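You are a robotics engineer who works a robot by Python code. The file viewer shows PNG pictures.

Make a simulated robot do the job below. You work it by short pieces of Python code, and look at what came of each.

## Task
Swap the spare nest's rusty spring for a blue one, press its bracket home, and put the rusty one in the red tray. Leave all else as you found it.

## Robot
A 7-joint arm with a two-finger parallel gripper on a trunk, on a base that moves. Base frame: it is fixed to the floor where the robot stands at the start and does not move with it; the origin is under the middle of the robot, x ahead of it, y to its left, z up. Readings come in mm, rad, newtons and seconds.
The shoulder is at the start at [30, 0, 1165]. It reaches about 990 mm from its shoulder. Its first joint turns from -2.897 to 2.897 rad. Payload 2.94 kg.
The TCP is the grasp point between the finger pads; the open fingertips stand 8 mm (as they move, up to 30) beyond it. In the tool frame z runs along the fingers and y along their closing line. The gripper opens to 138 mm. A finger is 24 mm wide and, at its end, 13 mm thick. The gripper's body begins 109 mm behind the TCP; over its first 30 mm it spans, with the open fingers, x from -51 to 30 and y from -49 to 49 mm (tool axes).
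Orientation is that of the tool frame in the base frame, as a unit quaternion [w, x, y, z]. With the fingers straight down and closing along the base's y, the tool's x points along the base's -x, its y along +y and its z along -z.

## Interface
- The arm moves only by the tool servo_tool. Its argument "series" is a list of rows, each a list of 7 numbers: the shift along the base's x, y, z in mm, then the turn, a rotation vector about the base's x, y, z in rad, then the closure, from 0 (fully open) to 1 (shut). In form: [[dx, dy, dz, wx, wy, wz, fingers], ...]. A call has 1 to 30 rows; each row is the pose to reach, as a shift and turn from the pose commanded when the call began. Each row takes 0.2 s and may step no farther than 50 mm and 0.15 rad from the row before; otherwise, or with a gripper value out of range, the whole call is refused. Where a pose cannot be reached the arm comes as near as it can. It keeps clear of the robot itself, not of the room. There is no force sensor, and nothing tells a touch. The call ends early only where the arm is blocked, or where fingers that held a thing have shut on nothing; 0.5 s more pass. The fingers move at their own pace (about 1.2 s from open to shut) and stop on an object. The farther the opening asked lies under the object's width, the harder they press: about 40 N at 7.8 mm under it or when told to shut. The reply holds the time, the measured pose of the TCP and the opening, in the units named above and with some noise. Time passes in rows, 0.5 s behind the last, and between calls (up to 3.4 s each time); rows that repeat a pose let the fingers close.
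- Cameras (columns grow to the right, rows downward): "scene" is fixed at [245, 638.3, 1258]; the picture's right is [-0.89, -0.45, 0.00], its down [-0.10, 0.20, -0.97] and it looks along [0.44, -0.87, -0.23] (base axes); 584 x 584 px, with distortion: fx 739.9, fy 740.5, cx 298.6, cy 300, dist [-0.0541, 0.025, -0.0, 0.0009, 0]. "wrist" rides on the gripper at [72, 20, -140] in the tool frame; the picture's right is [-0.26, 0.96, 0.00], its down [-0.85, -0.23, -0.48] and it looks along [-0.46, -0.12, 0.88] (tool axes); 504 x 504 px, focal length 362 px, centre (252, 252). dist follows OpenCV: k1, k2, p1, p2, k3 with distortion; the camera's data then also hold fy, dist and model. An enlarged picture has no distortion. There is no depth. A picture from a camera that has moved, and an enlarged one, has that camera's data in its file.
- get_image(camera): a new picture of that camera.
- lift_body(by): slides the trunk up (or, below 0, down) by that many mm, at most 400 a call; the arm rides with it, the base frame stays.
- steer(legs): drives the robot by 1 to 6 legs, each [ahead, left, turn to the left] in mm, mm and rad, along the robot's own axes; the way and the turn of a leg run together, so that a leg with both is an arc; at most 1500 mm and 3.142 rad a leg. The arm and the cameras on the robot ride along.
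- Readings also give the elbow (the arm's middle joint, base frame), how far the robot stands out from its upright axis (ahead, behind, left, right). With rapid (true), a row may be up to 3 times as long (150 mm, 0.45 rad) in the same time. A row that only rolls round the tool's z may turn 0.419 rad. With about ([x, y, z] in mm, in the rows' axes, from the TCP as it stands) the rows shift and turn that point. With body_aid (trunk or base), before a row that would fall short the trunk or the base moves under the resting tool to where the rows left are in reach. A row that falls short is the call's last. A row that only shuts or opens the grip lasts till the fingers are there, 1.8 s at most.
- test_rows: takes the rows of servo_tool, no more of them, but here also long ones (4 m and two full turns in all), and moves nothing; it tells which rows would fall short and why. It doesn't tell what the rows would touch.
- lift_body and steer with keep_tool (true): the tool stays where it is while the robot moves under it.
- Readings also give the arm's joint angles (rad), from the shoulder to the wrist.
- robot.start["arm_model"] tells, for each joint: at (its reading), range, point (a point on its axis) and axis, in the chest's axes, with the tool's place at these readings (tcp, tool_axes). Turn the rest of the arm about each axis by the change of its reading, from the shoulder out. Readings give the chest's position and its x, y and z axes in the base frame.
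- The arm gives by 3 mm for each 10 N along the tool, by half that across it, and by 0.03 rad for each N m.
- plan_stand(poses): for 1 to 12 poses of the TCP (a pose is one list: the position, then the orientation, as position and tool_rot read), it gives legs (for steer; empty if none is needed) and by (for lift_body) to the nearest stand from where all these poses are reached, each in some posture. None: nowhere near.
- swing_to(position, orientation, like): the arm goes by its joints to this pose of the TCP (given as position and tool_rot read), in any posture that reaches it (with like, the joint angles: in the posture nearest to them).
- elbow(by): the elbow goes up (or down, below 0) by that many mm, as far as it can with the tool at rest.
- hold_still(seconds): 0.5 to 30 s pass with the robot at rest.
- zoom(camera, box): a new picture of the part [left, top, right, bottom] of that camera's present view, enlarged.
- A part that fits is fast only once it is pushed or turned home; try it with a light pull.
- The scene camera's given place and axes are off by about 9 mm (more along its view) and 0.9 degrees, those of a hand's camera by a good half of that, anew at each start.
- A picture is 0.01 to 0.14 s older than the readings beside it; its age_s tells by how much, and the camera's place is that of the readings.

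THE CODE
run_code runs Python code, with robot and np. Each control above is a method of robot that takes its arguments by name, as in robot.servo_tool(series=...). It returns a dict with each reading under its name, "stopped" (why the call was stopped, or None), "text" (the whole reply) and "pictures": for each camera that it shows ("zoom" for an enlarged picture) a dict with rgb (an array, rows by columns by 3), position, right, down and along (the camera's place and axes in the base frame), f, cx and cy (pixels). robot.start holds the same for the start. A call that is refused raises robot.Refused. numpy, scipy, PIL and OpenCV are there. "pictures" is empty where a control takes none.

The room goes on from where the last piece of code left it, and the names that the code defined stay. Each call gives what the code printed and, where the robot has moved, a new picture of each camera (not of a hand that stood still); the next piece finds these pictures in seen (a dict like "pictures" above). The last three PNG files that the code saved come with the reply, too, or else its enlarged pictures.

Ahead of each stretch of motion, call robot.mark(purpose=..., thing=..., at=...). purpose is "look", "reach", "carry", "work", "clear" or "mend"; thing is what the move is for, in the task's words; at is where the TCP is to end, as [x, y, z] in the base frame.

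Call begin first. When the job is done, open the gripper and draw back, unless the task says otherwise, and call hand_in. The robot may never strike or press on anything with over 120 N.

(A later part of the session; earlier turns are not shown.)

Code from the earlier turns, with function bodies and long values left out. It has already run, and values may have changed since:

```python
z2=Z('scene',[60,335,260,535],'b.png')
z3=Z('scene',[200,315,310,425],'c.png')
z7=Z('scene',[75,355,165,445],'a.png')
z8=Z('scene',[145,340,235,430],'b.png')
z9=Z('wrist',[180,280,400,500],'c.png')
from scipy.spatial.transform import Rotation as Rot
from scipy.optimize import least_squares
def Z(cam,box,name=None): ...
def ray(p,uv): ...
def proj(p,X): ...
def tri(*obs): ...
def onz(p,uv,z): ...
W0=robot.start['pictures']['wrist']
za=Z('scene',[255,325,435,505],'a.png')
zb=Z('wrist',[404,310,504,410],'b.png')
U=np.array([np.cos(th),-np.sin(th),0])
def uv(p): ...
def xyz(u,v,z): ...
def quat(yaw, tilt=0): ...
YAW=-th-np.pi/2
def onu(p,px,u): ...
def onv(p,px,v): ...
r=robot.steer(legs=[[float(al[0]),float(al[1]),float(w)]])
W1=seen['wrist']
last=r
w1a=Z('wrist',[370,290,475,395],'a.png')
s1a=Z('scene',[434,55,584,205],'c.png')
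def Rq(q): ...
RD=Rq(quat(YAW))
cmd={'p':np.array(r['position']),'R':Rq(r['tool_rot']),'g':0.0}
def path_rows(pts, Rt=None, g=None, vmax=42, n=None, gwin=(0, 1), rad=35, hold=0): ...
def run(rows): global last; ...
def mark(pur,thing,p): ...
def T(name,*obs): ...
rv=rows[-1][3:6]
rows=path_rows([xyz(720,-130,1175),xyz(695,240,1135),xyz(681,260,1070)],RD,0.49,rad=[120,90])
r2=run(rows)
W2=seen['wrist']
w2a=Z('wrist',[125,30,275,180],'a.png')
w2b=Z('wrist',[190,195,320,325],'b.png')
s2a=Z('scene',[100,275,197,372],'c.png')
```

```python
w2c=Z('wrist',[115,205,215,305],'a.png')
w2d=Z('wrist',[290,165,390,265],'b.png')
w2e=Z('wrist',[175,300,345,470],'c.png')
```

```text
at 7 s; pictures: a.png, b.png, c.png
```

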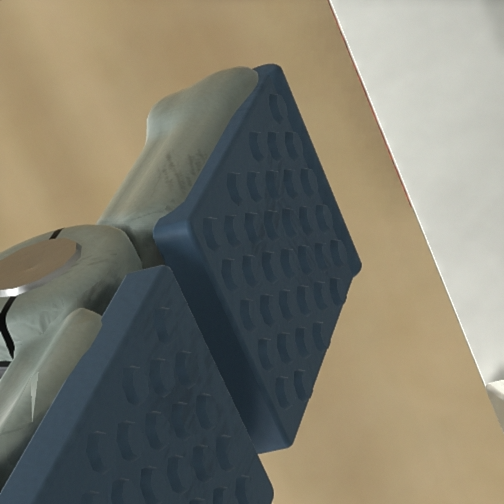

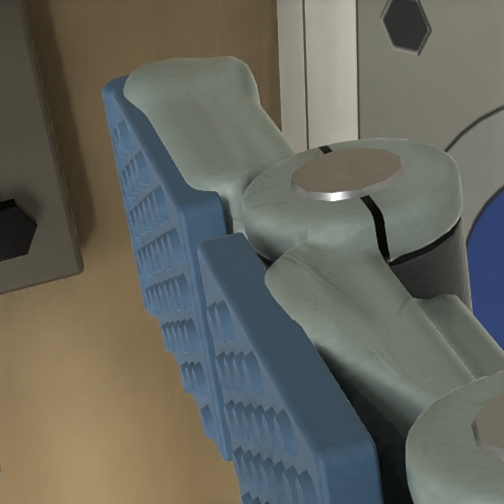

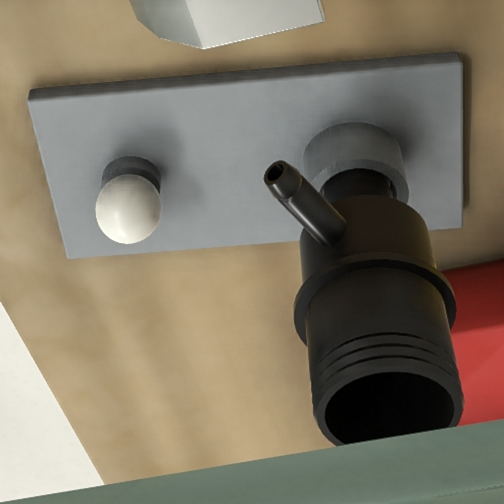

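```python
views={'0':robot.start,'1':r,'2':r2}
OBS=[] # (name, pic, px, view or None, sigma px of that picture)
def O(name,*a,s=2.0):
    for p,px,vw in a: OBS.append((name,p,px,vw,s))
N=None
O('pinL',(z7,(314,180),N),(w2a,(229,364),'2'),s=1)
O('pinR',(z8,(265,172),N),(w2b,(181,262),'2'),s=1)
O('boltBL',(z2,(74,433),N),(w2a,(432,98),'2'))
O('boltBR',(zb,(152,349),'0'),(w2b,(393,64),'2'))
O('boltFR',(z2,(495,396),N),(zb,(229,161),'0'))
O('baseBL',(z2,(24,445),N),(w2a,(468,18),'2'))
O('baseBR',(zb,(101,365),'0'),(w2b,(450,94),'2'))
O('baseFR',(z2,(543,405),N),(zb,(195,122),'0'))
O('platBL',(z7,(28,449),N),(w2a,(367,69),'2'))
O('platFR',(z8,(543,425),N),(zb,(314,371),'0'))
O('ball',(za,(324,343),N),(z9,(394,98),'0'),(w2e,(128,209),'2'),s=1)
O('pl1',(za,(291,448),N),(z9,(470,50),'0'),(w2e,(28,100),'2'))
O('pl2',(za,(470,391),N),(z9,(338,27),'0'),(w2e,(68,258),'2'))
O('pl3',(za,(31,300),N),(w2e,(461,64),'2'))
O('pl4',(z9,(269,212),'0'),(w2e,(462,227),'2'))
O('noz',(za,(124,229),N),(w2e,(275,172),'2'))
O('LbBo',(z7,(39,130),N),(w2a,(285,87),'2'));O('LbBi',(z7,(168,99),N),(w2a,(333,258),'2'))
O('LbFo',(z7,(136,169),N),(w2a,(97,152),'2'));O('LbFi',(z7,(259,138),N),(w2a,(155,307),'2'))
O('RbBi',(z8,(245,69),N),(w2b,(335,326),'2'));O('RbFi',(z8,(346,100),N),(w2b,(171,369),'2'))
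O('RbFo',(z8,(443,77),N),(w2b,(208,470),'2'));O('RbBo',(z8,(343,44),N),(w2b,(366,435),'2'))
O('RpF',(z8,(404,217),N),(w2b,(83,335),'2'));O('RpB',(z8,(245,161),N),(w2b,(329,275),'2'))
O('LpF',(z7,(321,267),N),(w2a,(80,322),'2'));O('LpFo',(z7,(196,302),N),(w2a,(20,176),'2'))
O('blue',(z3,(273,118),N),(w1a,(192,356),'1'),s=3)
O('yellow',(z3,(130,122),N),(w1a,(399,342),'1'),s=3)
O('green',(z3,(270,226),N),(w1a,(367,147),'1'),(z9,(200,388),'0'),s=3)
O('peg',(z3,(411,217),N),(w1a,(155,169),'1'),(z9,(128,372),'0'),s=1.2)
O('rk1',(w1a,(60,106),'1'),(z9,(99,346),'0'));O('rk2',(w1a,(418,30),'1'),(z9,(231,348),'0'))
# finger obs: (pic,px,camview,toolview,kind,sx,sy)
FO=[(s2a,(99,366),N,'2','tip',1,1),(s2a,(217,346),N,'2','tip',-1,1),(s2a,(92,184),N,'2','top',1,1),(s2a,(208,167),N,'2','top',-1,1),
(w2d,(104,85),'2','2','tip',1,1),(w2d,(183,205),'2','2','top',1,1),(w2d,(222,460),'2','2','top',-1,1),
(w2c,(277,64),'2','2','tip',1,-1),(w2c,(362,268),'2','2','tip',-1,-1),(w2c,(188,222),'2','2','top',1,-1),(w2c,(293,447),'2','2','top',-1,-1),
(s2a,(47,157),N,'2','cap',1,1),(w2d,(347,171),'2','2','cap',1,1),(s2a,(361,257),N,'2','cap',1,-1),(w2c,(32,264),'2','2','cap',1,-1),
(s1a,(388,549),N,'1','tip',-1,-1),(s1a,(450,556),N,'1','tip',1,-1)]
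LEVEL=[['pinL','pinR'],['boltBL','boltBR','boltFR'],['baseBL','baseBR','baseFR'],['platBL','platFR'],['pl1','pl2','pl3','pl4'],['LbBo','LbBi','LbFo','LbFi','RbBi','RbFi','RbFo','RbBo'],['RpF','RpB','LpF','LpFo'],['rk1','rk2']]
def corr(p,e,dv=None):
    B=np.stack([p['right'],p['down'],p['along']],1)
    B2=B@Rot.from_rotvec(e[3:]).as_matrix();pos=p['position']+B@e[:3]
    if dv is not None: B2=Rot.from_rotvec(dv[3:]).as_matrix()@B2;pos=pos+dv[:3]
    q=dict(p);q.update(position=pos,right=B2[:,0],down=B2[:,1],along=B2[:,2]);return q
CAL={}
def BA(verbose=True):
    names=list(dict.fromkeys(o[0] for o in OBS));vk=list(views);fk=list(dict.fromkeys(f[3] for f in FO))
    X0=[tri(*[(o[1],o[2]) for o in OBS if o[0]==n])[0] for n in names]
    x0=np.r_[np.zeros(12),[12,30,15,10,33,0],np.zeros(6*len(vk)),[25]*len(fk),np.ravel(X0)]
    def un(x):
        i=18+6*len(vk)
        return x[:6],x[6:12],x[12:18],dict(zip(vk,x[18:i].reshape(-1,6))),dict(zip(fk,x[i:i+len(fk)])),dict(zip(names,x[i+len(fk):].reshape(-1,3)))
    def f(x):
        es,ew,fp,dv,ext,P=un(x);res=[]
        cam=lambda p,vw: corr(p,es) if vw is None else corr(p,ew,dv[vw])
        for n,p,px,vw,s in OBS: res+=list((proj(cam(p,vw),P[n])[0]-px)/s)
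        for p,px,vw,tv,k,sx,sy in FO:
            g=views[tv]['finger_gap']/2+fp[5];e=ext[tv]
            t={'tip':[sx*fp[0],sy*g,e],'top':[sx*fp[0],sy*g,e-fp[1]],'cap':[sx*fp[2],sy*(g+fp[3]),e-fp[4]]}[k]
            X=np.array(views[tv]['position'])+dv[tv][:3]+(Rot.from_rotvec(dv[tv][3:])*Rq(views[tv]['tool_rot'])).apply(np.array(t)-[72,20,-140])+Rq(views[tv]['tool_rot']).apply([72,20,-140])
            res+=list((proj(cam(p,vw),X)[0]-px)/(1.5 if k=='cap' else 4))
        res+=list(es/[6,6,10,.01,.01,.01])+list(ew/[3.5,3.5,5,.006,.006,.006])
        for k in vk: res+=list(dv[k]/([1,1,.4,.001,.001,.002] if k=='0' else [.3,.3,.3,.001,.001,.001]))
        res+=[(ext['1']-8)/1.5,fp[5]/0.7]
        for L in LEVEL:
            zz=np.array([P[n][2] for n in L]);res+=list((zz-zz.mean())/.3)
        return np.array(res)
    sol=least_squares(f,x0,loss='soft_l1',x_scale='jac')
    es,ew,fp,dv,ext,P=un(sol.x);CAL.update(es=es,ew=ew,fp=fp,dv=dv,ext=ext,P=P)
    print('cost',sol.cost,'es',es[:3],es[3:]*1000,'ew',ew[:3],ew[3:]*1000,'fp',fp,'ext',ext)
    rs=sol.fun
    for i,o in enumerate(OBS):
        if np.hypot(*rs[2*i:2*i+2])>2: print('  big',o[0],o[3],rs[2*i:2*i+2]*o[4])
    print('finger res',rs[2*len(OBS):2*len(OBS)+2*len(FO)].round(1))
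    if verbose:
        for n in names: print(n,uv(P[n]))
BA()
```

```text
cost 26.476635949191845 es [-0.14 -4.16  2.17] [  3.84   8.62 -16.17] ew [ 0.49 -0.27  1.14] [-7.95  5.71 -3.06] fp [11.87 33.27 13.29 12.53 36.99  1.3 ] ext {'2': np.float64(27.354095507330783), '1': np.float64(8.083582029221724)}
  big pinL 2 [-0.17  2.21]
  big peg 0 [-0.96  3.1 ]
finger res [ 0.5 -0.1 -0.9 -0.8  0.6  0.7  0.   0.1  2.  -1.6 -1.7  1.3  0.1  1.3
 -1.4 -0.6 -2.  -1.2  1.1 -0.2  0.6  0.3  1.6 -0.7  0.1 -0.1  0.3  0.
 -0.1 -0.4 -0.1  0.2 -1.3 -0.4]
pinL [ 662.42  300.   1010.01]
pinR [ 663.74  220.01 1009.94]
boltBL [704.34 326.48 890.82]
boltBR [706.5  194.03 890.78]
boltFR [622.9  192.83 890.77]
baseBL [716.32 340.01 887.19]
baseBR [718.64 181.22 887.34]
baseFR [610.41 179.52 887.27]
platBL [693.81 334.7  964.48]
platFR [633.25 184.61 964.22]
ball [582.23  25.97 904.33]
pl1 [555.01  74.93 886.39]
pl2 [541.52 -13.2  886.38]
pl3 [722.04  48.64 886.45]
pl4 [708.48 -38.91 886.44]
noz [650.13  66.93 941.82]
LbBo [ 684.28  334.85 1020.86]
LbBi [ 684.25  312.3  1020.92]
LbFo [ 656.58  333.95 1021.1 ]
LbFi [ 656.93  312.52 1021.08]
RbBi [ 686.17  207.87 1020.73]
RbFi [ 658.6   206.89 1020.95]
RbFo [ 658.91  185.49 1020.89]
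RbBo [ 686.5   185.86 1020.9 ]
RpF [ 642.16  207.26 1004.42]
RpB [ 686.25  207.79 1004.19]
LpF [ 640.58  312.05 1004.42]
LpFo [ 639.99  334.19 1004.44]
blue [ 956.29 -134.12  915.42]
yellow [955.57 -73.86 925.31]
green [890.48 -74.9  906.31]
peg [ 891.98 -135.3   896.36]
rk1 [ 866.99 -160.12  887.46]
rk2 [865.29 -50.97 887.45]
at 7 s; pictures: none, as the robot has not moved
```

```python
cs=lambda p: corr(p,CAL['es']); cw=lambda p: corr(p,CAL['ew'])
P=CAL['P']
print('plate bottom',onu(cs(z7),(197,358),640.0),onu(cs(z8),(509,241),642.5),onu(cs(z8),(509,194),642.5))
print('table',onu(cs(z2),(542,420),610.4),onu(cs(za),(291,464),555),onu(cs(za),(470,406),541.5))
print('spring feet',uv(onz(cs(z7),(321,436),964.3)),uv(onz(cs(z8),(269,410),964.3)))
C=(P['pinL']+P['pinR'])/2
dyaw=0.016
RN=Rq(quat(YAW+dyaw))
G=np.array([C[0],C[1],1024.7])
mark('reach',"spare nest's bracket",G)
r3=run(path_rows([G+[0,0,22],G],RN,vmax=16,rad=20))
W3=seen['wrist'] if False else r3['pictures']['wrist']
s3a=Z('scene',[115,325,212,422],'a.png')
w3a=Z('wrist',[150,100,350,300],'b.png')
w3b=Z('wrist',[200,250,340,390],'c.png')
```

```text
plate bottom [640.   334.52 995.64] [642.5  184.42 994.92] [ 642.5   184.36 1003.39]
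table [610.4  179.7  880.64] [555.    74.7  880.14] [541.5  -13.14 880.16]
spring feet [667.75 296.91 964.3 ] [670.03 215.48 964.3 ]
t 8.2 stopped None cmd [ 663.08  260.01 1024.7 ] meas [ 662.29  259.27 1026.1 ] gap 69.9 rot err(mrad,uvz) [ 0.47 -2.79 -4.81]
Traceback (most recent call last):
  File "code15", line 13, in <module>
    W3=seen['wrist'] if False else r3['pictures']['wrist']
                                   ~~~~~~~~~~~~~~^^^^^^^^^
KeyError: 'wrist'
at 8 s; pictures: scene, wrist
```

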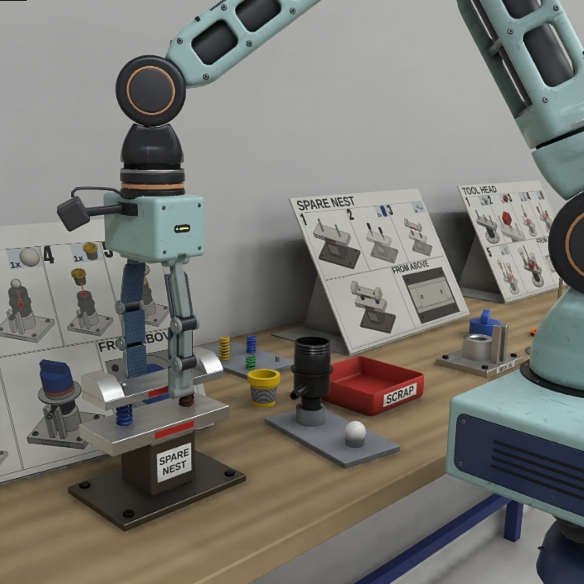

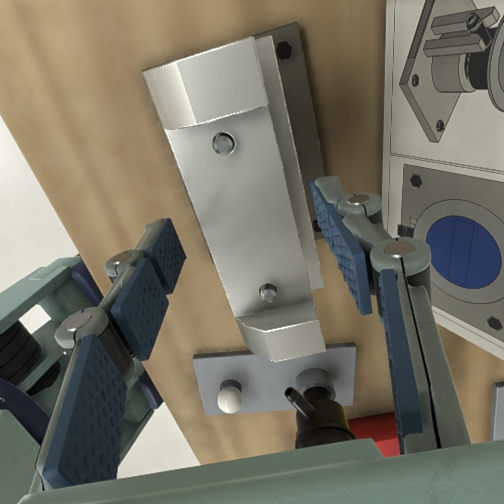

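```python
W3=seen['wrist']
g=robot.get_image(camera='wrist');print(g.keys());print(g['text'])
def toolpose(p):
    # tool pose from the wrist camera's reported (nominal) pose
    B=np.stack([p['right'],p['down'],p['along']],1)
    R=Rot.from_matrix(B@BT.T);return p['position']-R.apply([72,20,-140]),R
a=np.array([-72,-20,140.]);a/=np.linalg.norm(a);rr=np.array([-20,72,0.]);rr/=np.linalg.norm(rr);BT=np.stack([rr,np.cross(a,rr),a],1);print(BT.T)
def avgpose(n=8):
    L=[toolpose(robot.get_image(camera='wrist')['pictures']['wrist']) for i in range(n)]
    ps=np.array([l[0] for l in L]);Rs=Rot.concatenate([l[1] for l in L])
    return ps.mean(0),Rs.mean(),ps.std(0),(Rs*Rs.mean().inv()).as_rotvec().std(0)*1000
pp,RR,sp,sr=avgpose();print(uv(pp),uv((RR*RN.inv()).as_rotvec()*1000),sp,sr)
for p in [W2,w2a,w2b,w2c,w2d,w2e]:
    a,b=toolpose(p);print(uv(a),uv((b*RD.inv()).as_rotvec()*1000))
s3a=Z('scene',[115,325,212,422],'a.png')
w3a=Z('wrist',[135,25,285,175],'b.png')
w3b=Z('wrist',[215,250,335,370],'c.png')
```

```text
dict_keys(['stopped', 'text', 'taken', 'pictures'])
taken
[[-0.27  0.96  0.  ]
 [-0.85 -0.24 -0.47]
 [-0.45 -0.13  0.88]]
[ 662.89  258.64 1025.22] [-2.34 -2.42  0.79] [0. 0. 0.] [0. 0. 0.]
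[ 682.23  258.94 1071.14] [-4.05 -2.66  5.6 ]
[ 682.23  258.94 1071.14] [-4.05 -2.66  5.6 ]
[ 682.23  258.94 1071.14] [-4.05 -2.66  5.6 ]
[ 682.23  258.94 1071.14] [-4.05 -2.66  5.6 ]
[ 682.23  258.94 1071.14] [-4.05 -2.66  5.6 ]
[ 682.23  258.94 1071.14] [-4.05 -2.66  5.6 ]
at 8 s; pictures: a.png, b.png, c.png
```

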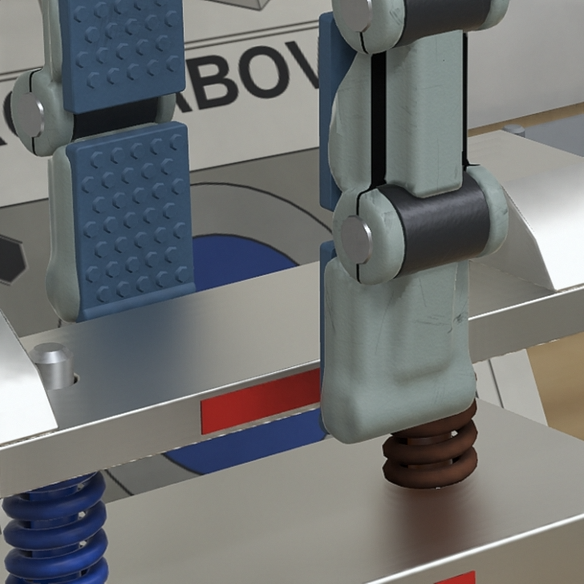

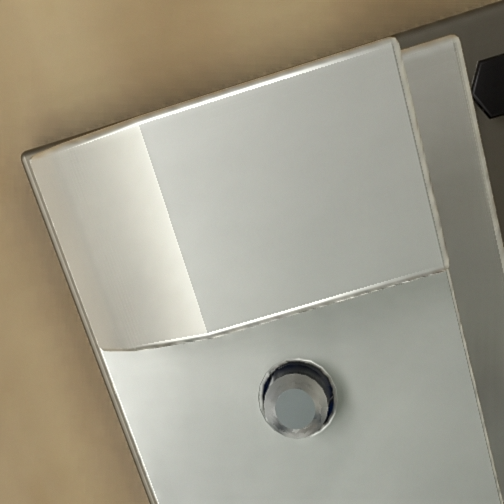

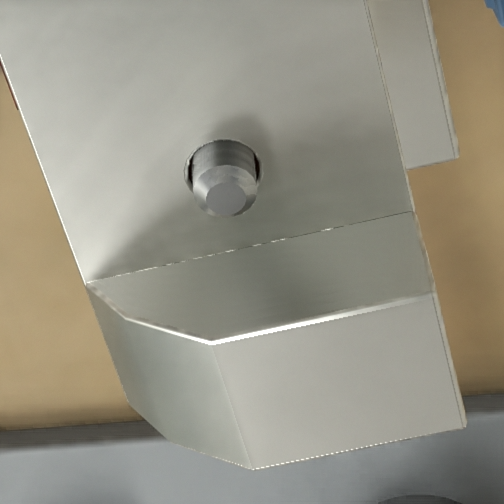

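```python
Bs=[];ts=[]
for p,v in [(W0,robot.start),(W1,r),(W2,r2)]:
    R=Rq(v['tool_rot']);B=np.stack([p['right'],p['down'],p['along']],1)
    Bs.append(R.inv()*Rot.from_matrix(B));ts.append(R.inv().apply(p['position']-np.array(v['position'])))
print(ts)
BT=Rot.concatenate(Bs).mean().as_matrix();print(BT.T.round(4).tolist())
def mkview(p,gap):
    a,b=toolpose(p);q=b.as_quat();return {'position':a,'tool_rot':[q[3],*q[:3]],'finger_gap':gap}
for p in [W0,W1,W2,W3]:
    a,b=toolpose(p);print(uv(a),uv((b*RD.inv()).as_rotvec()*1000))
views['1']=mkview(W1,138);views['2']=mkview(W2,69.9);views['3']=mkview(W3,69.9)
O('pinL',(w3a,(294,409),'3'),s=1);O('pinR',(w3b,(224,199),'3'),s=1)
for n,p,px in [('LbBo',w3a,(394,39)),('LbBi',w3a,(445,267)),('LbFo',w3a,(139,123)),('LbFi',w3a,(206,334)),('LpF',w3a,(103,349)),('LpFo',w3a,(26,158)),
 ('RbBi',w3b,(435,293)),('RbFi',w3b,(213,343)),('RbFo',w3b,(253,469)),('RbBo',w3b,(465,427)),('RpF',w3b,(87,284)),('RpB',w3b,(413,211))]: O(n,(p,px,'3'))
FO+=[(s3a,(34,116),N,'3','cap',1,1),(s3a,(353,240),N,'3','cap',1,-1),(s3a,(73,145),N,'3','top',1,1),(s3a,(188,122),N,'3','top',-1,1)]
BA();P=CAL['P']
```

```text
[array([  72.4,   18.9, -140.5]), array([  73.15,   18.81, -141.94]), array([  71.14,   21.2 , -140.51])]
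[[-0.2623, 0.965, -0.0004], [-0.8492, -0.2311, -0.4749], [-0.4584, -0.1243, 0.88]]
[ 316.05 -141.28 1183.29] [  -0.51   -1.56 1891.14]
[ 554.88 -286.32 1184.56] [  -1.16    0.12 1575.14]
[ 681.95  259.69 1070.8 ] [ 0.48 -3.49  0.12]
[ 662.6   259.37 1024.88] [ 2.18 -3.2  11.31]
cost 31.87089524365429 es [ 0.03 -5.78  0.28] [  3.84   8.6  -15.37] ew [ 2.49  1.03 -0.03] [-7.38  2.14 -1.9 ] fp [11.91 33.53 13.15 12.61 36.96  1.31] ext {'2': np.float64(26.396311506015568), '1': np.float64(8.339506542847253), '3': np.float64(25.281952548761335)}
  big pinL 2 [0.34 2.53]
  big peg 0 [-0.72  3.41]
finger res [ 0.4 -0.2 -0.9 -0.9  0.5  0.4 -0.  -0.2  2.  -1.9 -1.9  1.2  0.1  1.5
 -1.2 -0.8 -1.7 -1.3  0.9 -0.2  0.5  0.4  2.1 -0.6 -0.1 -0.2  0.1  0.1
  0.2 -0.3  0.5  0.2 -0.6 -0.4 -2.5 -0.1  0.7 -0.2  0.7  0.7 -0.1  0.2]
pinL [ 663.61  299.5  1011.24]
pinR [ 664.65  219.47 1011.23]
boltBL [705.38 326.24 891.76]
boltBR [707.15 193.52 891.7 ]
boltFR [623.54 192.47 891.72]
baseBL [717.41 339.78 888.14]
baseBR [719.26 180.69 888.28]
baseFR [611.01 179.2  888.23]
platBL [695.02 334.41 965.63]
platFR [633.75 184.25 965.4 ]
ball [582.33  25.76 905.59]
pl1 [555.12  74.74 887.62]
pl2 [541.47 -13.33 887.63]
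pl3 [722.32  48.41 887.69]
pl4 [708.55 -39.07 887.68]
noz [650.52  66.5  943.02]
LbBo [ 685.52  334.45 1022.14]
LbBi [ 685.51  312.02 1022.2 ]
LbFo [ 657.83  333.68 1022.37]
LbFi [ 657.99  312.1  1022.38]
RbBi [ 687.24  207.3  1022.02]
RbFi [ 659.64  206.46 1022.19]
RbFo [ 659.83  184.87 1022.16]
RbBo [ 687.43  185.23 1022.2 ]
RpF [ 643.09  206.64 1005.65]
RpB [ 687.18  207.27 1005.45]
LpF [ 641.71  311.62 1005.64]
LpFo [ 640.89  334.04 1005.71]
blue [ 956.84 -134.73  916.74]
yellow [956.29 -74.53 926.55]
green [891.11 -75.49 907.59]
peg [ 892.48 -135.83  897.72]
rk1 [ 867.8  -160.5   888.52]
rk2 [866.16 -51.47 888.5 ]
at 8 s; pictures: none, as the robot has not moved
```

```python
MT=np.array([72,20,-140.5])
VW={'0':(np.array([255.9,-232.6,1183.0]),Rq([0,0,1,0]),138,[1.5,1.5,.7,.002,.002,.003]),
    '1':(np.array(r['position']),Rq(r['tool_rot']),138,None),
    '2':(xyz(681,260,1070),RD,70,None),'3':(G.copy(),RN,70,None)}
def wc(p,pos,R,ew=None):
    B=R.as_matrix()@BT;q=dict(p);q.update(position=pos+R.apply(MT),right=B[:,0],down=B[:,1],along=B[:,2])
    return corr(q,CAL['ew'] if ew is None else ew)
def BA(show=None):
    names=list(dict.fromkeys(o[0] for o in OBS));vk=list(VW);fk=list(dict.fromkeys(VW[f[3]][2] for f in FO))
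    X0=[CAL['P'][n] if n in CAL['P'] else tri(*[(o[1],o[2]) for o in OBS if o[0]==n])[0] for n in names]
    x0=np.r_[CAL['es'],CAL['ew'],CAL['fp'],np.zeros(6*len(vk)),[25]*len(fk),np.ravel(X0)]
    def un(x):
        i=18+6*len(vk)
        return x[:6],x[6:12],x[12:18],dict(zip(vk,x[18:i].reshape(-1,6))),dict(zip(fk,x[i:i+len(fk)])),dict(zip(names,x[i+len(fk):].reshape(-1,3)))
    def f(x):
        es,ew,fp,dv,ext,P=un(x);res=[]
        TP={k:(VW[k][0]+dv[k][:3],Rot.from_rotvec(dv[k][3:])*VW[k][1]) for k in vk};cache={}
        def cam(p,vw):
            if id(p) not in cache: cache[id(p)]=corr(p,es) if vw is None else wc(p,*TP[vw],ew)
            return cache[id(p)]
        for n,p,px,vw,s in OBS: res+=list((proj(cam(p,vw),P[n])[0]-px)/s)
        for p,px,vw,tv,k,sx,sy in FO:
            g=VW[tv][2]/2+fp[5];e=ext[VW[tv][2]]
            t={'tip':[sx*fp[0],sy*g,e],'top':[sx*fp[0],sy*g,e-fp[1]],'cap':[sx*fp[2],sy*(g+fp[3]),e-fp[4]]}[k]
            res+=list((proj(cam(p,vw),TP[tv][0]+TP[tv][1].apply(t))[0]-px)/(1.5 if k=='cap' else 4))
        res+=list(es/[6,6,10,.01,.01,.01])+list(ew/[3.5,3.5,5,.006,.006,.006])
        for k in vk: res+=list(dv[k]/(VW[k][3] or [.5,.5,.5,.002,.002,.003]))
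        res+=[(ext[138]-8)/1.5,fp[5]/0.7]
        for L in LEVEL:
            zz=np.array([P[n][2] for n in L]);res+=list((zz-zz.mean())/.3)
        return np.array(res)
    sol=least_squares(f,x0,loss='soft_l1',x_scale='jac',max_nfev=25)
    es,ew,fp,dv,ext,P=un(sol.x);CAL.update(es=es,ew=ew,fp=fp,dv=dv,ext=ext,P=P)
    print('cost',sol.cost,'es',es[:3],es[3:]*1000,'ew',ew[:3],ew[3:]*1000,'fp',fp,'ext',{k:round(float(v),2) for k,v in ext.items()})
    for k in vk: print(' dv',k,uv(dv[k][:3]),uv(dv[k][3:])*1000)
    rs=sol.fun
    for i,o in enumerate(OBS):
        if np.hypot(*rs[2*i:2*i+2])>2: print('  big',o[0],o[3],rs[2*i:2*i+2]*o[4])
    for n in (show or names): print(n,uv(P[n]))
BA(['pinL','pinR','RpF','RpB','LpF','LpFo','LbBo','RbBo','platFR','baseFR','blue','peg']);P=CAL['P']
```

```text
cost 37.41491022310381 es [-0.05 -4.74  1.92] [  2.84   7.98 -17.54] ew [2.53 0.61 1.95] [-5.35  1.81 -1.95] fp [11.87 33.59 13.06 12.6  36.97  1.09] ext {70: 27.44, 138: 8.11}
 dv 0 [0.14 0.11 0.29] [-0.53 -2.21  1.36]
 dv 1 [-0.08  0.05 -0.  ] [0.41 0.02 1.18]
 dv 2 [ 0.98  0.49 -0.15] [-1.7  -0.01  2.58]
 dv 3 [-0.62 -0.47 -0.02] [ 2.45 -0.15 -3.91]
  big pinL 2 [0.39 2.43]
  big peg 0 [-0.4   3.11]
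pinL [ 663.32  299.77 1009.27]
pinR [ 664.5   219.87 1009.31]
RpF [ 642.97  207.03 1003.79]
RpB [ 687.    207.76 1003.55]
LpF [ 641.38  311.87 1003.75]
LpFo [ 640.53  334.3  1003.82]
LbBo [ 685.22  334.73 1020.13]
RbBo [ 687.33  185.74 1020.24]
platFR [633.54 184.73 963.59]
baseFR [610.75 179.6  886.51]
blue [ 956.27 -133.33  914.63]
peg [ 892.02 -134.51  895.81]
at 8 s; pictures: none, as the robot has not moved
```

```python
G=G+1.0*U
mark('reach',"spare nest's bracket",G)
d=[float(a) for a in 1.0*U]
r4=run([d+[0,0,0,0.64],d+[0,0,0,0.77]])
s4a=Z('scene',[115,325,212,422],'a.png')
w4a=Z('wrist',[135,25,285,175],'b.png')
w4b=Z('wrist',[215,250,335,370],'c.png')
```

```text
t 10.1 stopped None cmd [ 664.08  260.01 1024.7 ] meas [ 663.81  259.14 1023.8 ] gap 44.9 rot err(mrad,uvz) [ 0.47 -2.79  4.01]
at 10 s; pictures: scene, wrist, a.png, b.png, c.png
```

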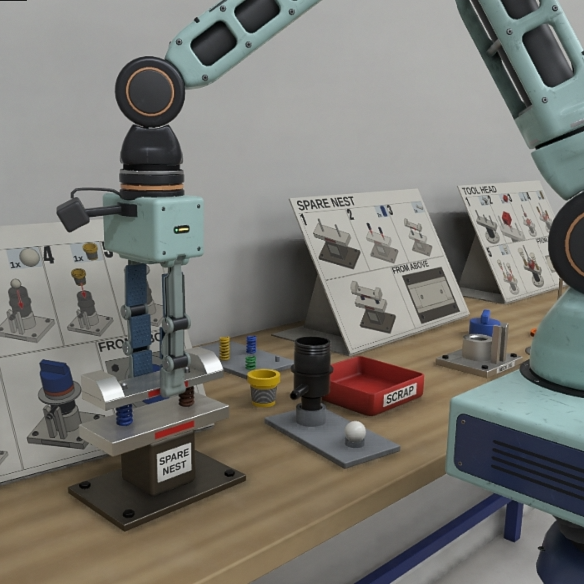

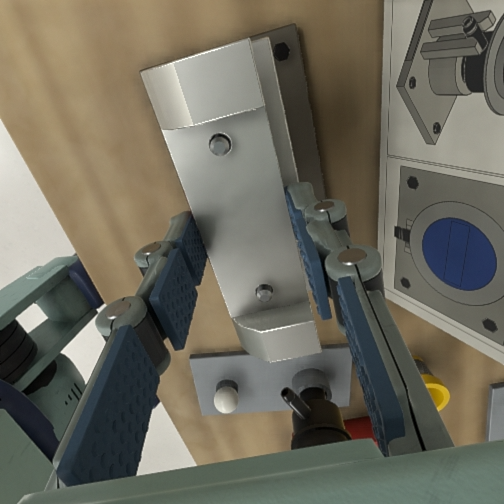

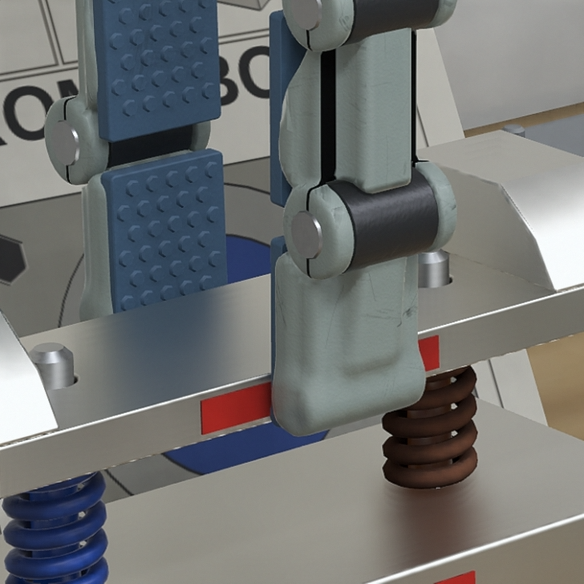

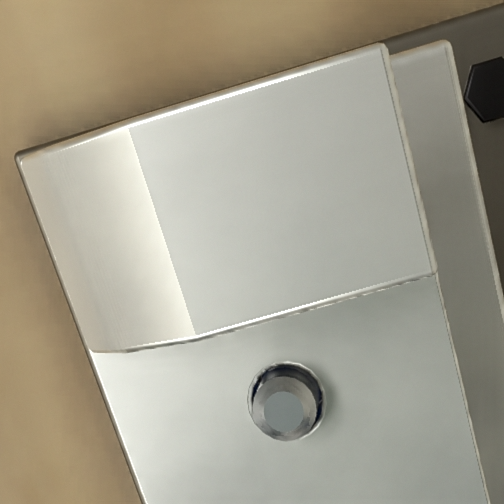

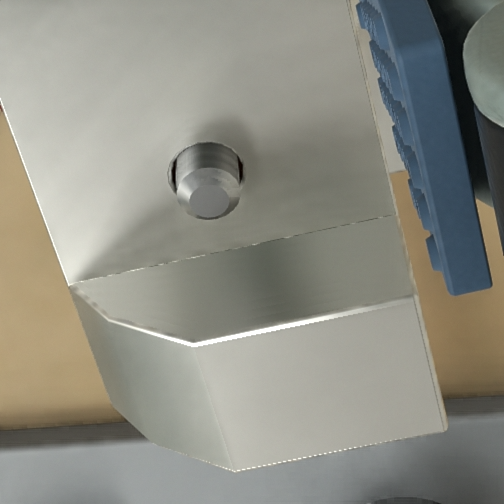

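```python
W4=seen['wrist']
mark('work',"spare nest's bracket",G+[0,0,32])
r5=run([[0,0,z,0,0,0,0.77] for z in [2,5,8,12,16,21,27,32]])
s5a=Z('scene',[75,320,235,480],'a.png')
w5a=Z('wrist',[135,25,285,175],'b.png')
w5b=Z('wrist',[215,250,335,370],'c.png')
```

```text
t 12.1 stopped None cmd [ 664.08  260.01 1056.7 ] meas [ 660.96  259.46 1057.8 ] gap 44.9 rot err(mrad,uvz) [ 0.47 -2.79  4.01]
at 12 s; pictures: scene, wrist, a.png, b.png, c.png
```

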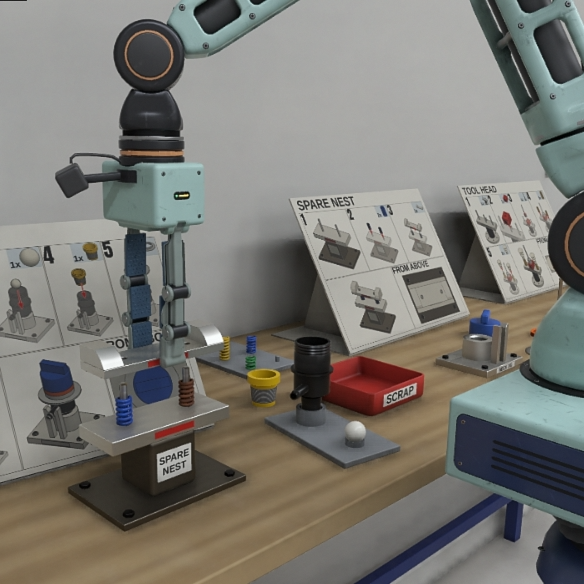

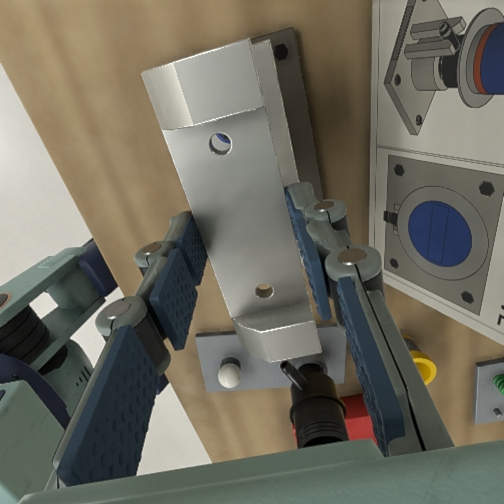

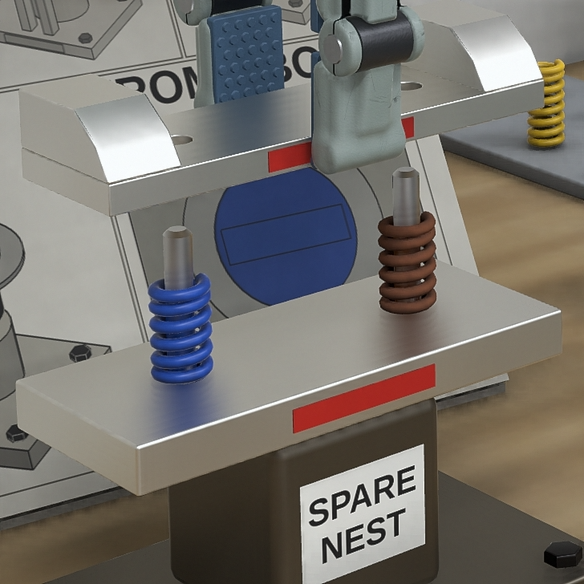

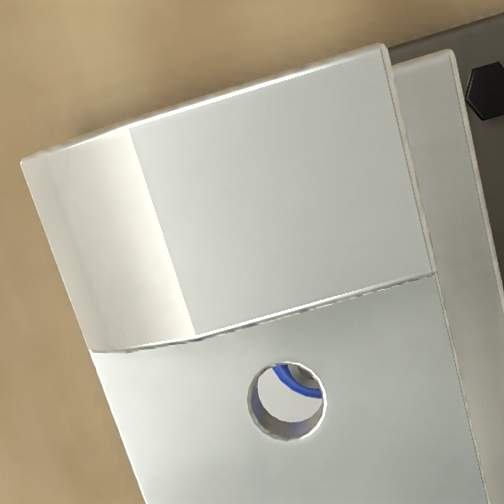

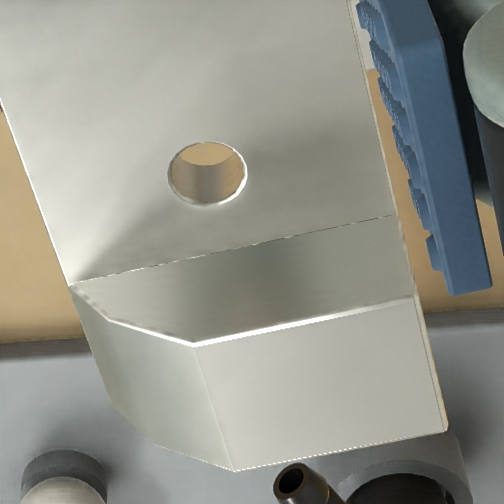

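```python
W5=seen['wrist']
print('edge',[uv(onz(wc(W2,*VW['2'][:2]),u,880)) for u in [(0,100),(85,245),(200,466)]])
print('cap z',onu(cs(s4a),(305,237),664-22.45-13.7),onu(cs(s3a),(353,240),662.6-35-13.7))
PK=xyz(553,260,909.6)
rows=path_rows([xyz(553,260,1057),PK+[0,0,8]],vmax=34,rad=55)
e=rows[-1];rows+=[e[:2]+[e[2]-4]+e[3:],e[:2]+[e[2]-6.5]+e[3:],e[:2]+[e[2]-8]+e[3:]]
t=robot.test_rows(series=rows)['text'];print(t)
print([tuple(uv(cmd['p']+np.array(x[:3])).round()[[0,2]].tolist()) for x in rows])
edge=max(uv(onz(wc(W2,*VW['2'][:2]),u,880))[0] for u in [(0,100),(85,245)])
if t.startswith('every') and edge<510:
    mark('carry',"spare nest's bracket",PK)
    r6=run(rows)
    s6a=Z('scene',[150,420,310,580],'a.png')
    w6a=Z('wrist',[135,25,285,175],'b.png')
    w6b=Z('wrist',[215,250,335,370],'c.png')
```

```text
edge [array([489.73, 352.2 , 880.  ]), array([493.63, 208.58, 880.  ]), array([ 482.94, -183.35,  880.  ])]
cap z [ 627.85  271.7  1031.49] [ 613.9   271.83 1034.36]
every row is in reach
[(658.0, 1057.0), (640.0, 1057.0), (610.0, 1057.0), (580.0, 1052.0), (559.0, 1032.0), (553.0, 1002.0), (553.0, 971.0), (553.0, 942.0), (553.0, 924.0), (553.0, 918.0), (553.0, 914.0), (553.0, 911.0), (553.0, 910.0)]
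t 15.0 stopped None cmd [553.  260.  909.6] meas [552.37 259.78 910.1 ] gap 44.9 rot err(mrad,uvz) [1.16 1.63 2.4 ]
at 15 s; pictures: scene, wrist, a.png, b.png, c.png
```

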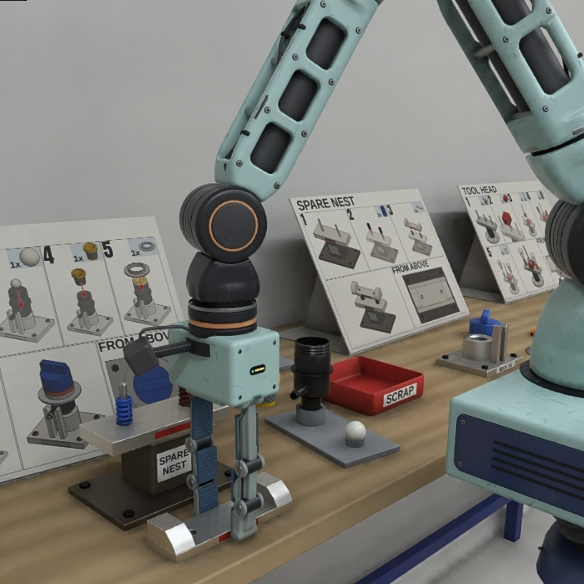

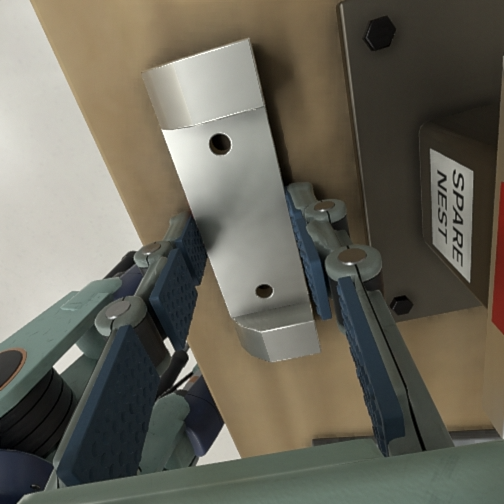

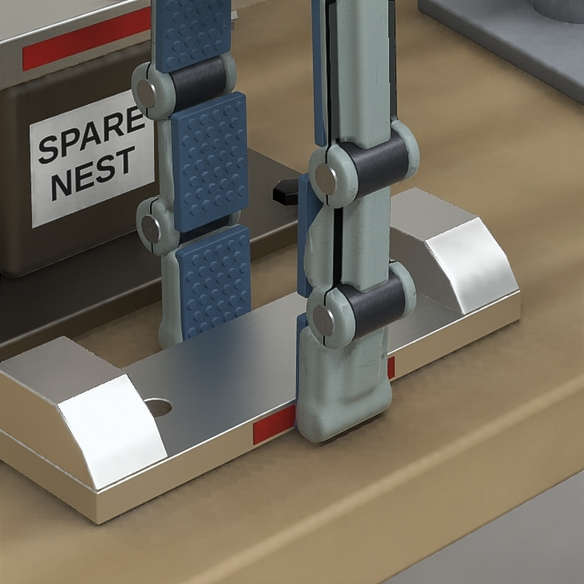

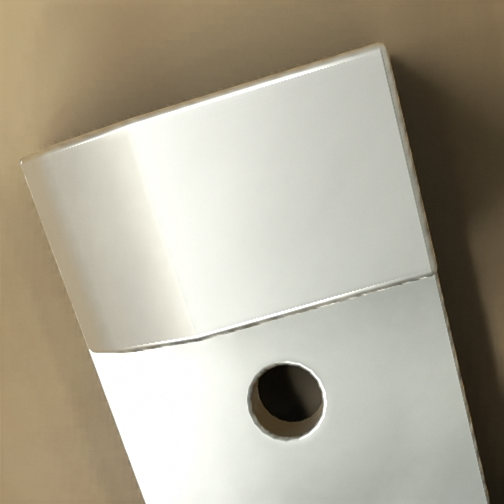

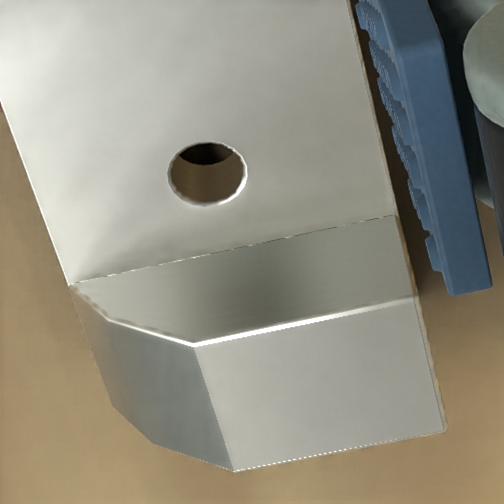

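```python
W6=seen['wrist']
w6c=Z('wrist',[325,0,415,90],'a.png')
w6d=Z('wrist',[355,260,445,350],'b.png')
s6b=Z('scene',[105,480,205,580],'c.png')
```

```text
at 15 s; pictures: a.png, b.png, c.png
```

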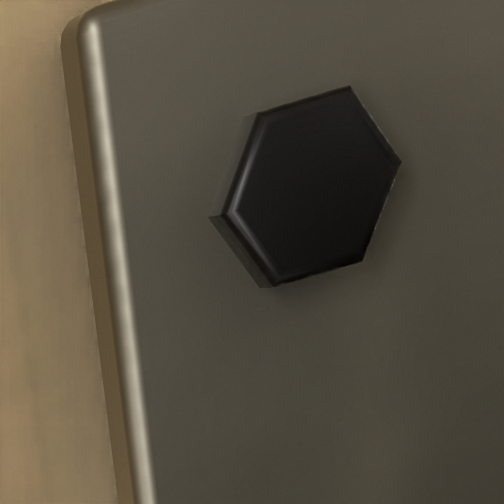

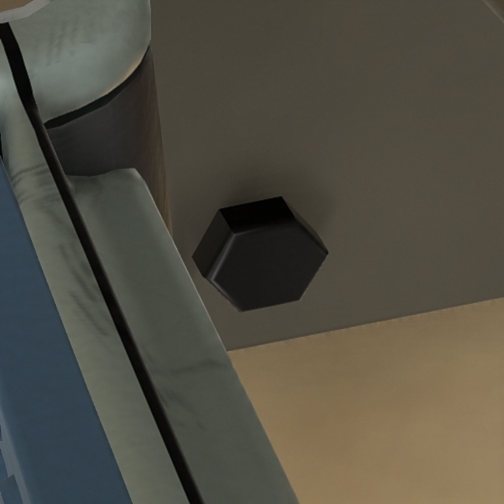

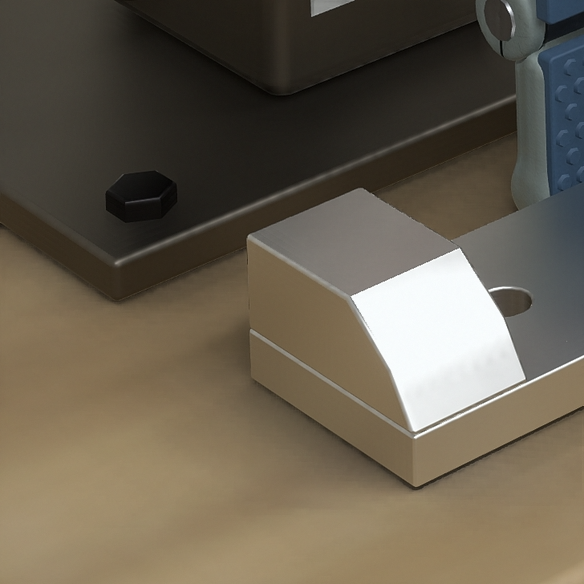

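```python
VW['6']=(PK.copy(),RN,45,None);VW['4']=(G.copy(),RN,45,None);VW['5']=(G+[0,0,32],RN,45,None)
O('boltFR',(w6d,(267,268),'6'));O('boltFL',(w6c,(312,186),'6'),(s6b,(141,187),N));LEVEL[1].append('boltFL')
FO+=[(s4a,(68,142),N,'4','cap',1,1),(s4a,(305,237),N,'4','cap',1,-1),(s6a,(151,227),N,'6','cap',1,1),(s6a,(322,320),N,'6','cap',1,-1),(s5a,(334,50),N,'5','cap',1,-1)]
O('pinL',(w4a,(283,412),'4'),s=1);O('pinR',(w4b,(207,202),'4'),s=1)
gc=lambda gap: float(1-gap/137.5)
mark('clear',"spare nest's bracket",PK)
run([[0,0,-0.5,0,0,0,gc(46)],[0,0,-0.5,0,0,0,gc(60)]])
SR=xyz(664.8,220.2,1004)
rows=path_rows([xyz(553,260,1075),xyz(664.8,220.2,1075),SR],g=gc(38),gwin=(.4,.75),vmax=40,rad=[40,35])
print([tuple(uv(cmd['p']+np.array(x[:3])).round().tolist()) for x in rows])
mark('reach',"rusty spring",SR)
r7=run(rows)
s7a=Z('scene',[135,335,232,432],'a.png')
w7a=Z('wrist',[185,160,305,280],'b.png')
```

```text
t 15.5 stopped None cmd [553.  260.  909.1] meas [552.81 261.29 908.9 ] gap 60.1 rot err(mrad,uvz) [-0.47  2.79  2.4 ]
[(553.0, 260.0, 916.0), (553.0, 260.0, 938.0), (553.0, 260.0, 974.0), (553.0, 260.0, 1013.0), (555.0, 259.0, 1053.0), (584.0, 249.0, 1075.0), (621.0, 236.0, 1075.0), (657.0, 223.0, 1066.0), (665.0, 220.0, 1033.0), (665.0, 220.0, 1011.0), (665.0, 220.0, 1004.0)]
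t 18.1 stopped None cmd [ 664.8  220.2 1004. ] meas [ 663.18  220.9  1004.6 ] gap 39.6 rot err(mrad,uvz) [5.11 3.73 2.4 ]
at 18 s; pictures: scene, wrist, a.png, b.png
```

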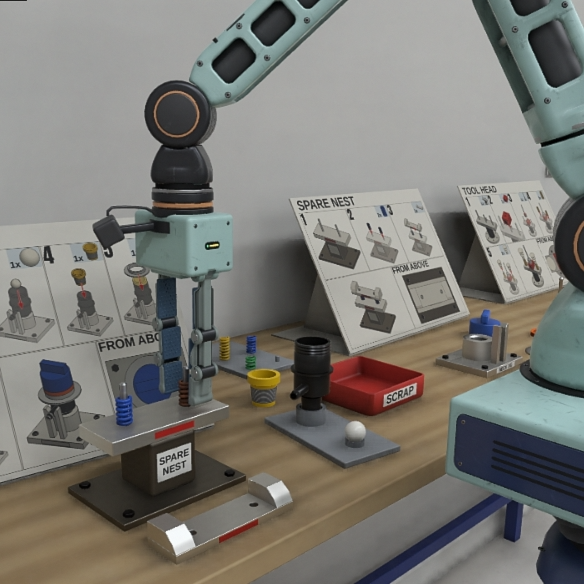

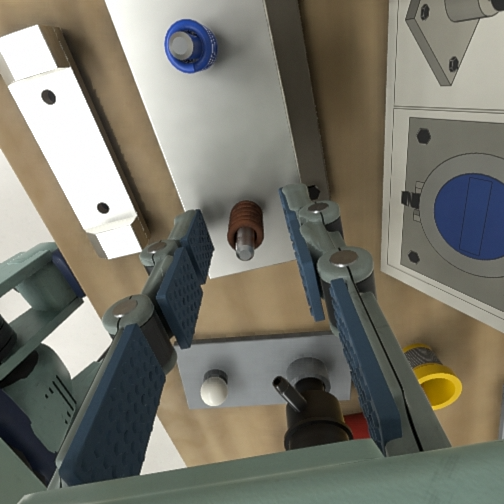

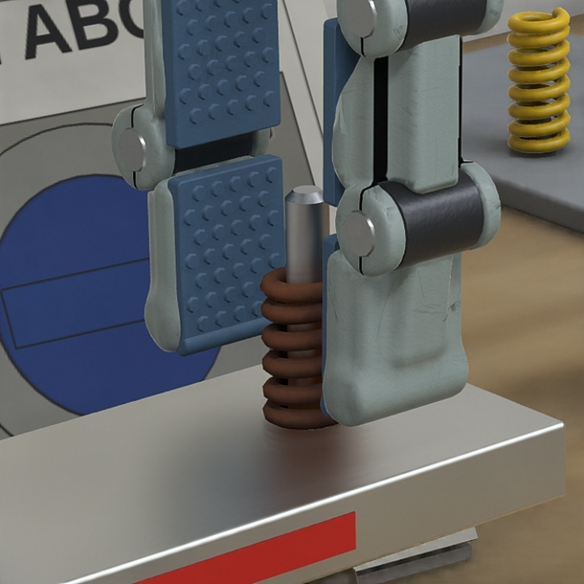

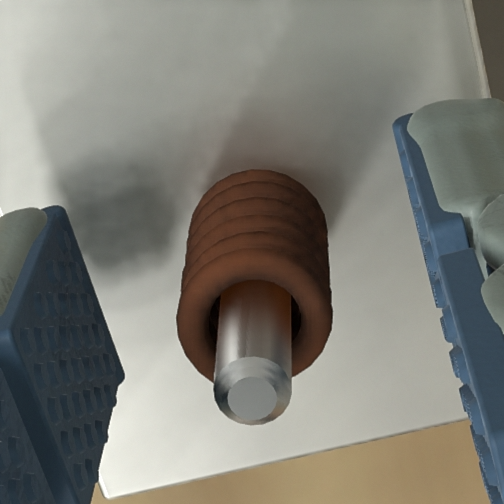

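```python
W7=seen['wrist'];S7=seen['scene']
w7b=Z('wrist',[145,0,235,90],'a.png')
s7b=Z('scene',[140,440,300,584],'b.png')
VW['7']=(SR.copy(),RN,39.6,None)
O('pinR',(w7a,(252,399),'7'),s=1)
FO+=[(s7a,(135,152),N,'7','cap',1,1),(s7a,(357,235),N,'7','cap',1,-1),(w7a,(393,122),'7','7','tip',1,1),(w7a,(61,207),'7','7','tip',1,-1),(w7a,(125,380),'7','7','tip',-1,-1)]
BA(['pinL','pinR','platFR','baseFR','boltFL','blue','peg','rk1']);P=CAL['P']
def intool(p,px,zt):
    c=wc(p,np.zeros(3),Rot.identity());return onz(c,px,zt)
print('pin top in tool',intool(w7a,(252,399),1004-P['pinR'][2]))
print('spring top edges',intool(w7a,(177,320),11),intool(w7a,(332,320),11),'pin edges',intool(w7a,(214,392),-3),intool(w7a,(291,392),-3))
```

```text
cost 51.99759870735397 es [-1.98 -4.81  2.7 ] [  2.93   9.7  -17.09] ew [2.35 0.71 2.23] [-4.8   2.96 -1.98] fp [11.84 33.26 12.99 12.82 36.44  0.75] ext {70: 26.9, 138: 8.1, 45: 28.71, 39.6: 28.09}
 dv 0 [0.5  0.25 0.31] [-0.25 -2.88  0.42]
 dv 1 [-0.09  0.05  0.01] [ 0.47 -0.08  1.11]
 dv 2 [1.24 0.76 0.01] [-2.62 -0.05  0.82]
 dv 3 [-0.29 -0.24  0.2 ] [ 2.12 -0.12 -6.25]
 dv 6 [-0.22 -0.17  0.17] [0.62 0.3  0.42]
 dv 4 [ 0.38 -0.34 -0.22] [ 0.02 -1.16  1.66]
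 dv 5 [-0.61 -0.51 -0.17] [ 0.01 -0.13  0.64]
 dv 7 [-0.1   1.1  -0.19] [-0.13  0.48 -0.85]
  big pinL 2 [0.68 2.71]
  big peg 0 [-0.39  3.05]
pinL [ 663.77  299.9  1009.57]
pinR [ 664.75  220.22 1009.62]
platFR [634.04 184.95 963.89]
baseFR [611.22 179.87 886.91]
boltFL [622.21 324.89 890.54]
blue [ 955.55 -133.07  915.12]
peg [ 891.47 -134.22  896.28]
rk1 [ 866.31 -158.94  887.83]
pin top in tool [-1.18  0.01 -5.62]
spring top edges [ 1.66 -7.99 11.  ] [-2.76  8.42 11.  ] pin edges [-0.78 -3.94 -3.  ] [-2.83  3.64 -3.  ]
at 18 s; pictures: a.png, b.png
```

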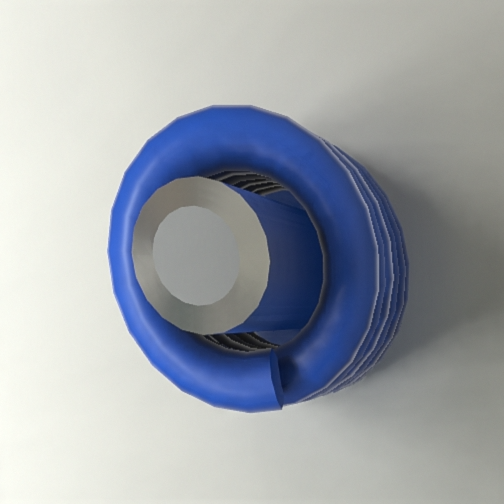

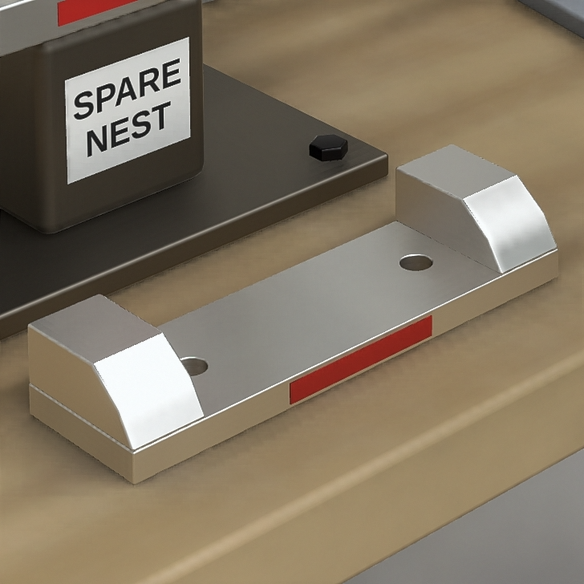

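```python
mark('reach',"rusty spring",SR)
run([[0,0,0,0,0,0,gc(10.5)]])
w8a=Z('wrist',[185,160,305,280],'a.png');s8a=Z('scene',[135,335,232,432])
if 12<last['finger_gap']<20:
    mark('work',"rusty spring",SR+[0,0,62])
    r9=run([[0,0,z,0,0,0,gc(10.5)] for z in [3,10,20,33,46,57,62]])
    w9a=Z('wrist',[185,160,305,280],'b.png')
    s9a=Z('scene',[135,315,232,412],'c.png')
```

```text
t 19.2 stopped None cmd [ 664.8  220.2 1004. ] meas [ 663.18  220.9  1004.5 ] gap 17.9 rot err(mrad,uvz) [5.11 3.73 2.4 ]
t 21.0 stopped None cmd [ 664.8  220.2 1066. ] meas [ 665.07  220.58 1064.5 ] gap 17.9 rot err(mrad,uvz) [5.11 3.73 2.4 ]
at 21 s; pictures: scene, wrist, a.png, b.png, c.png
```

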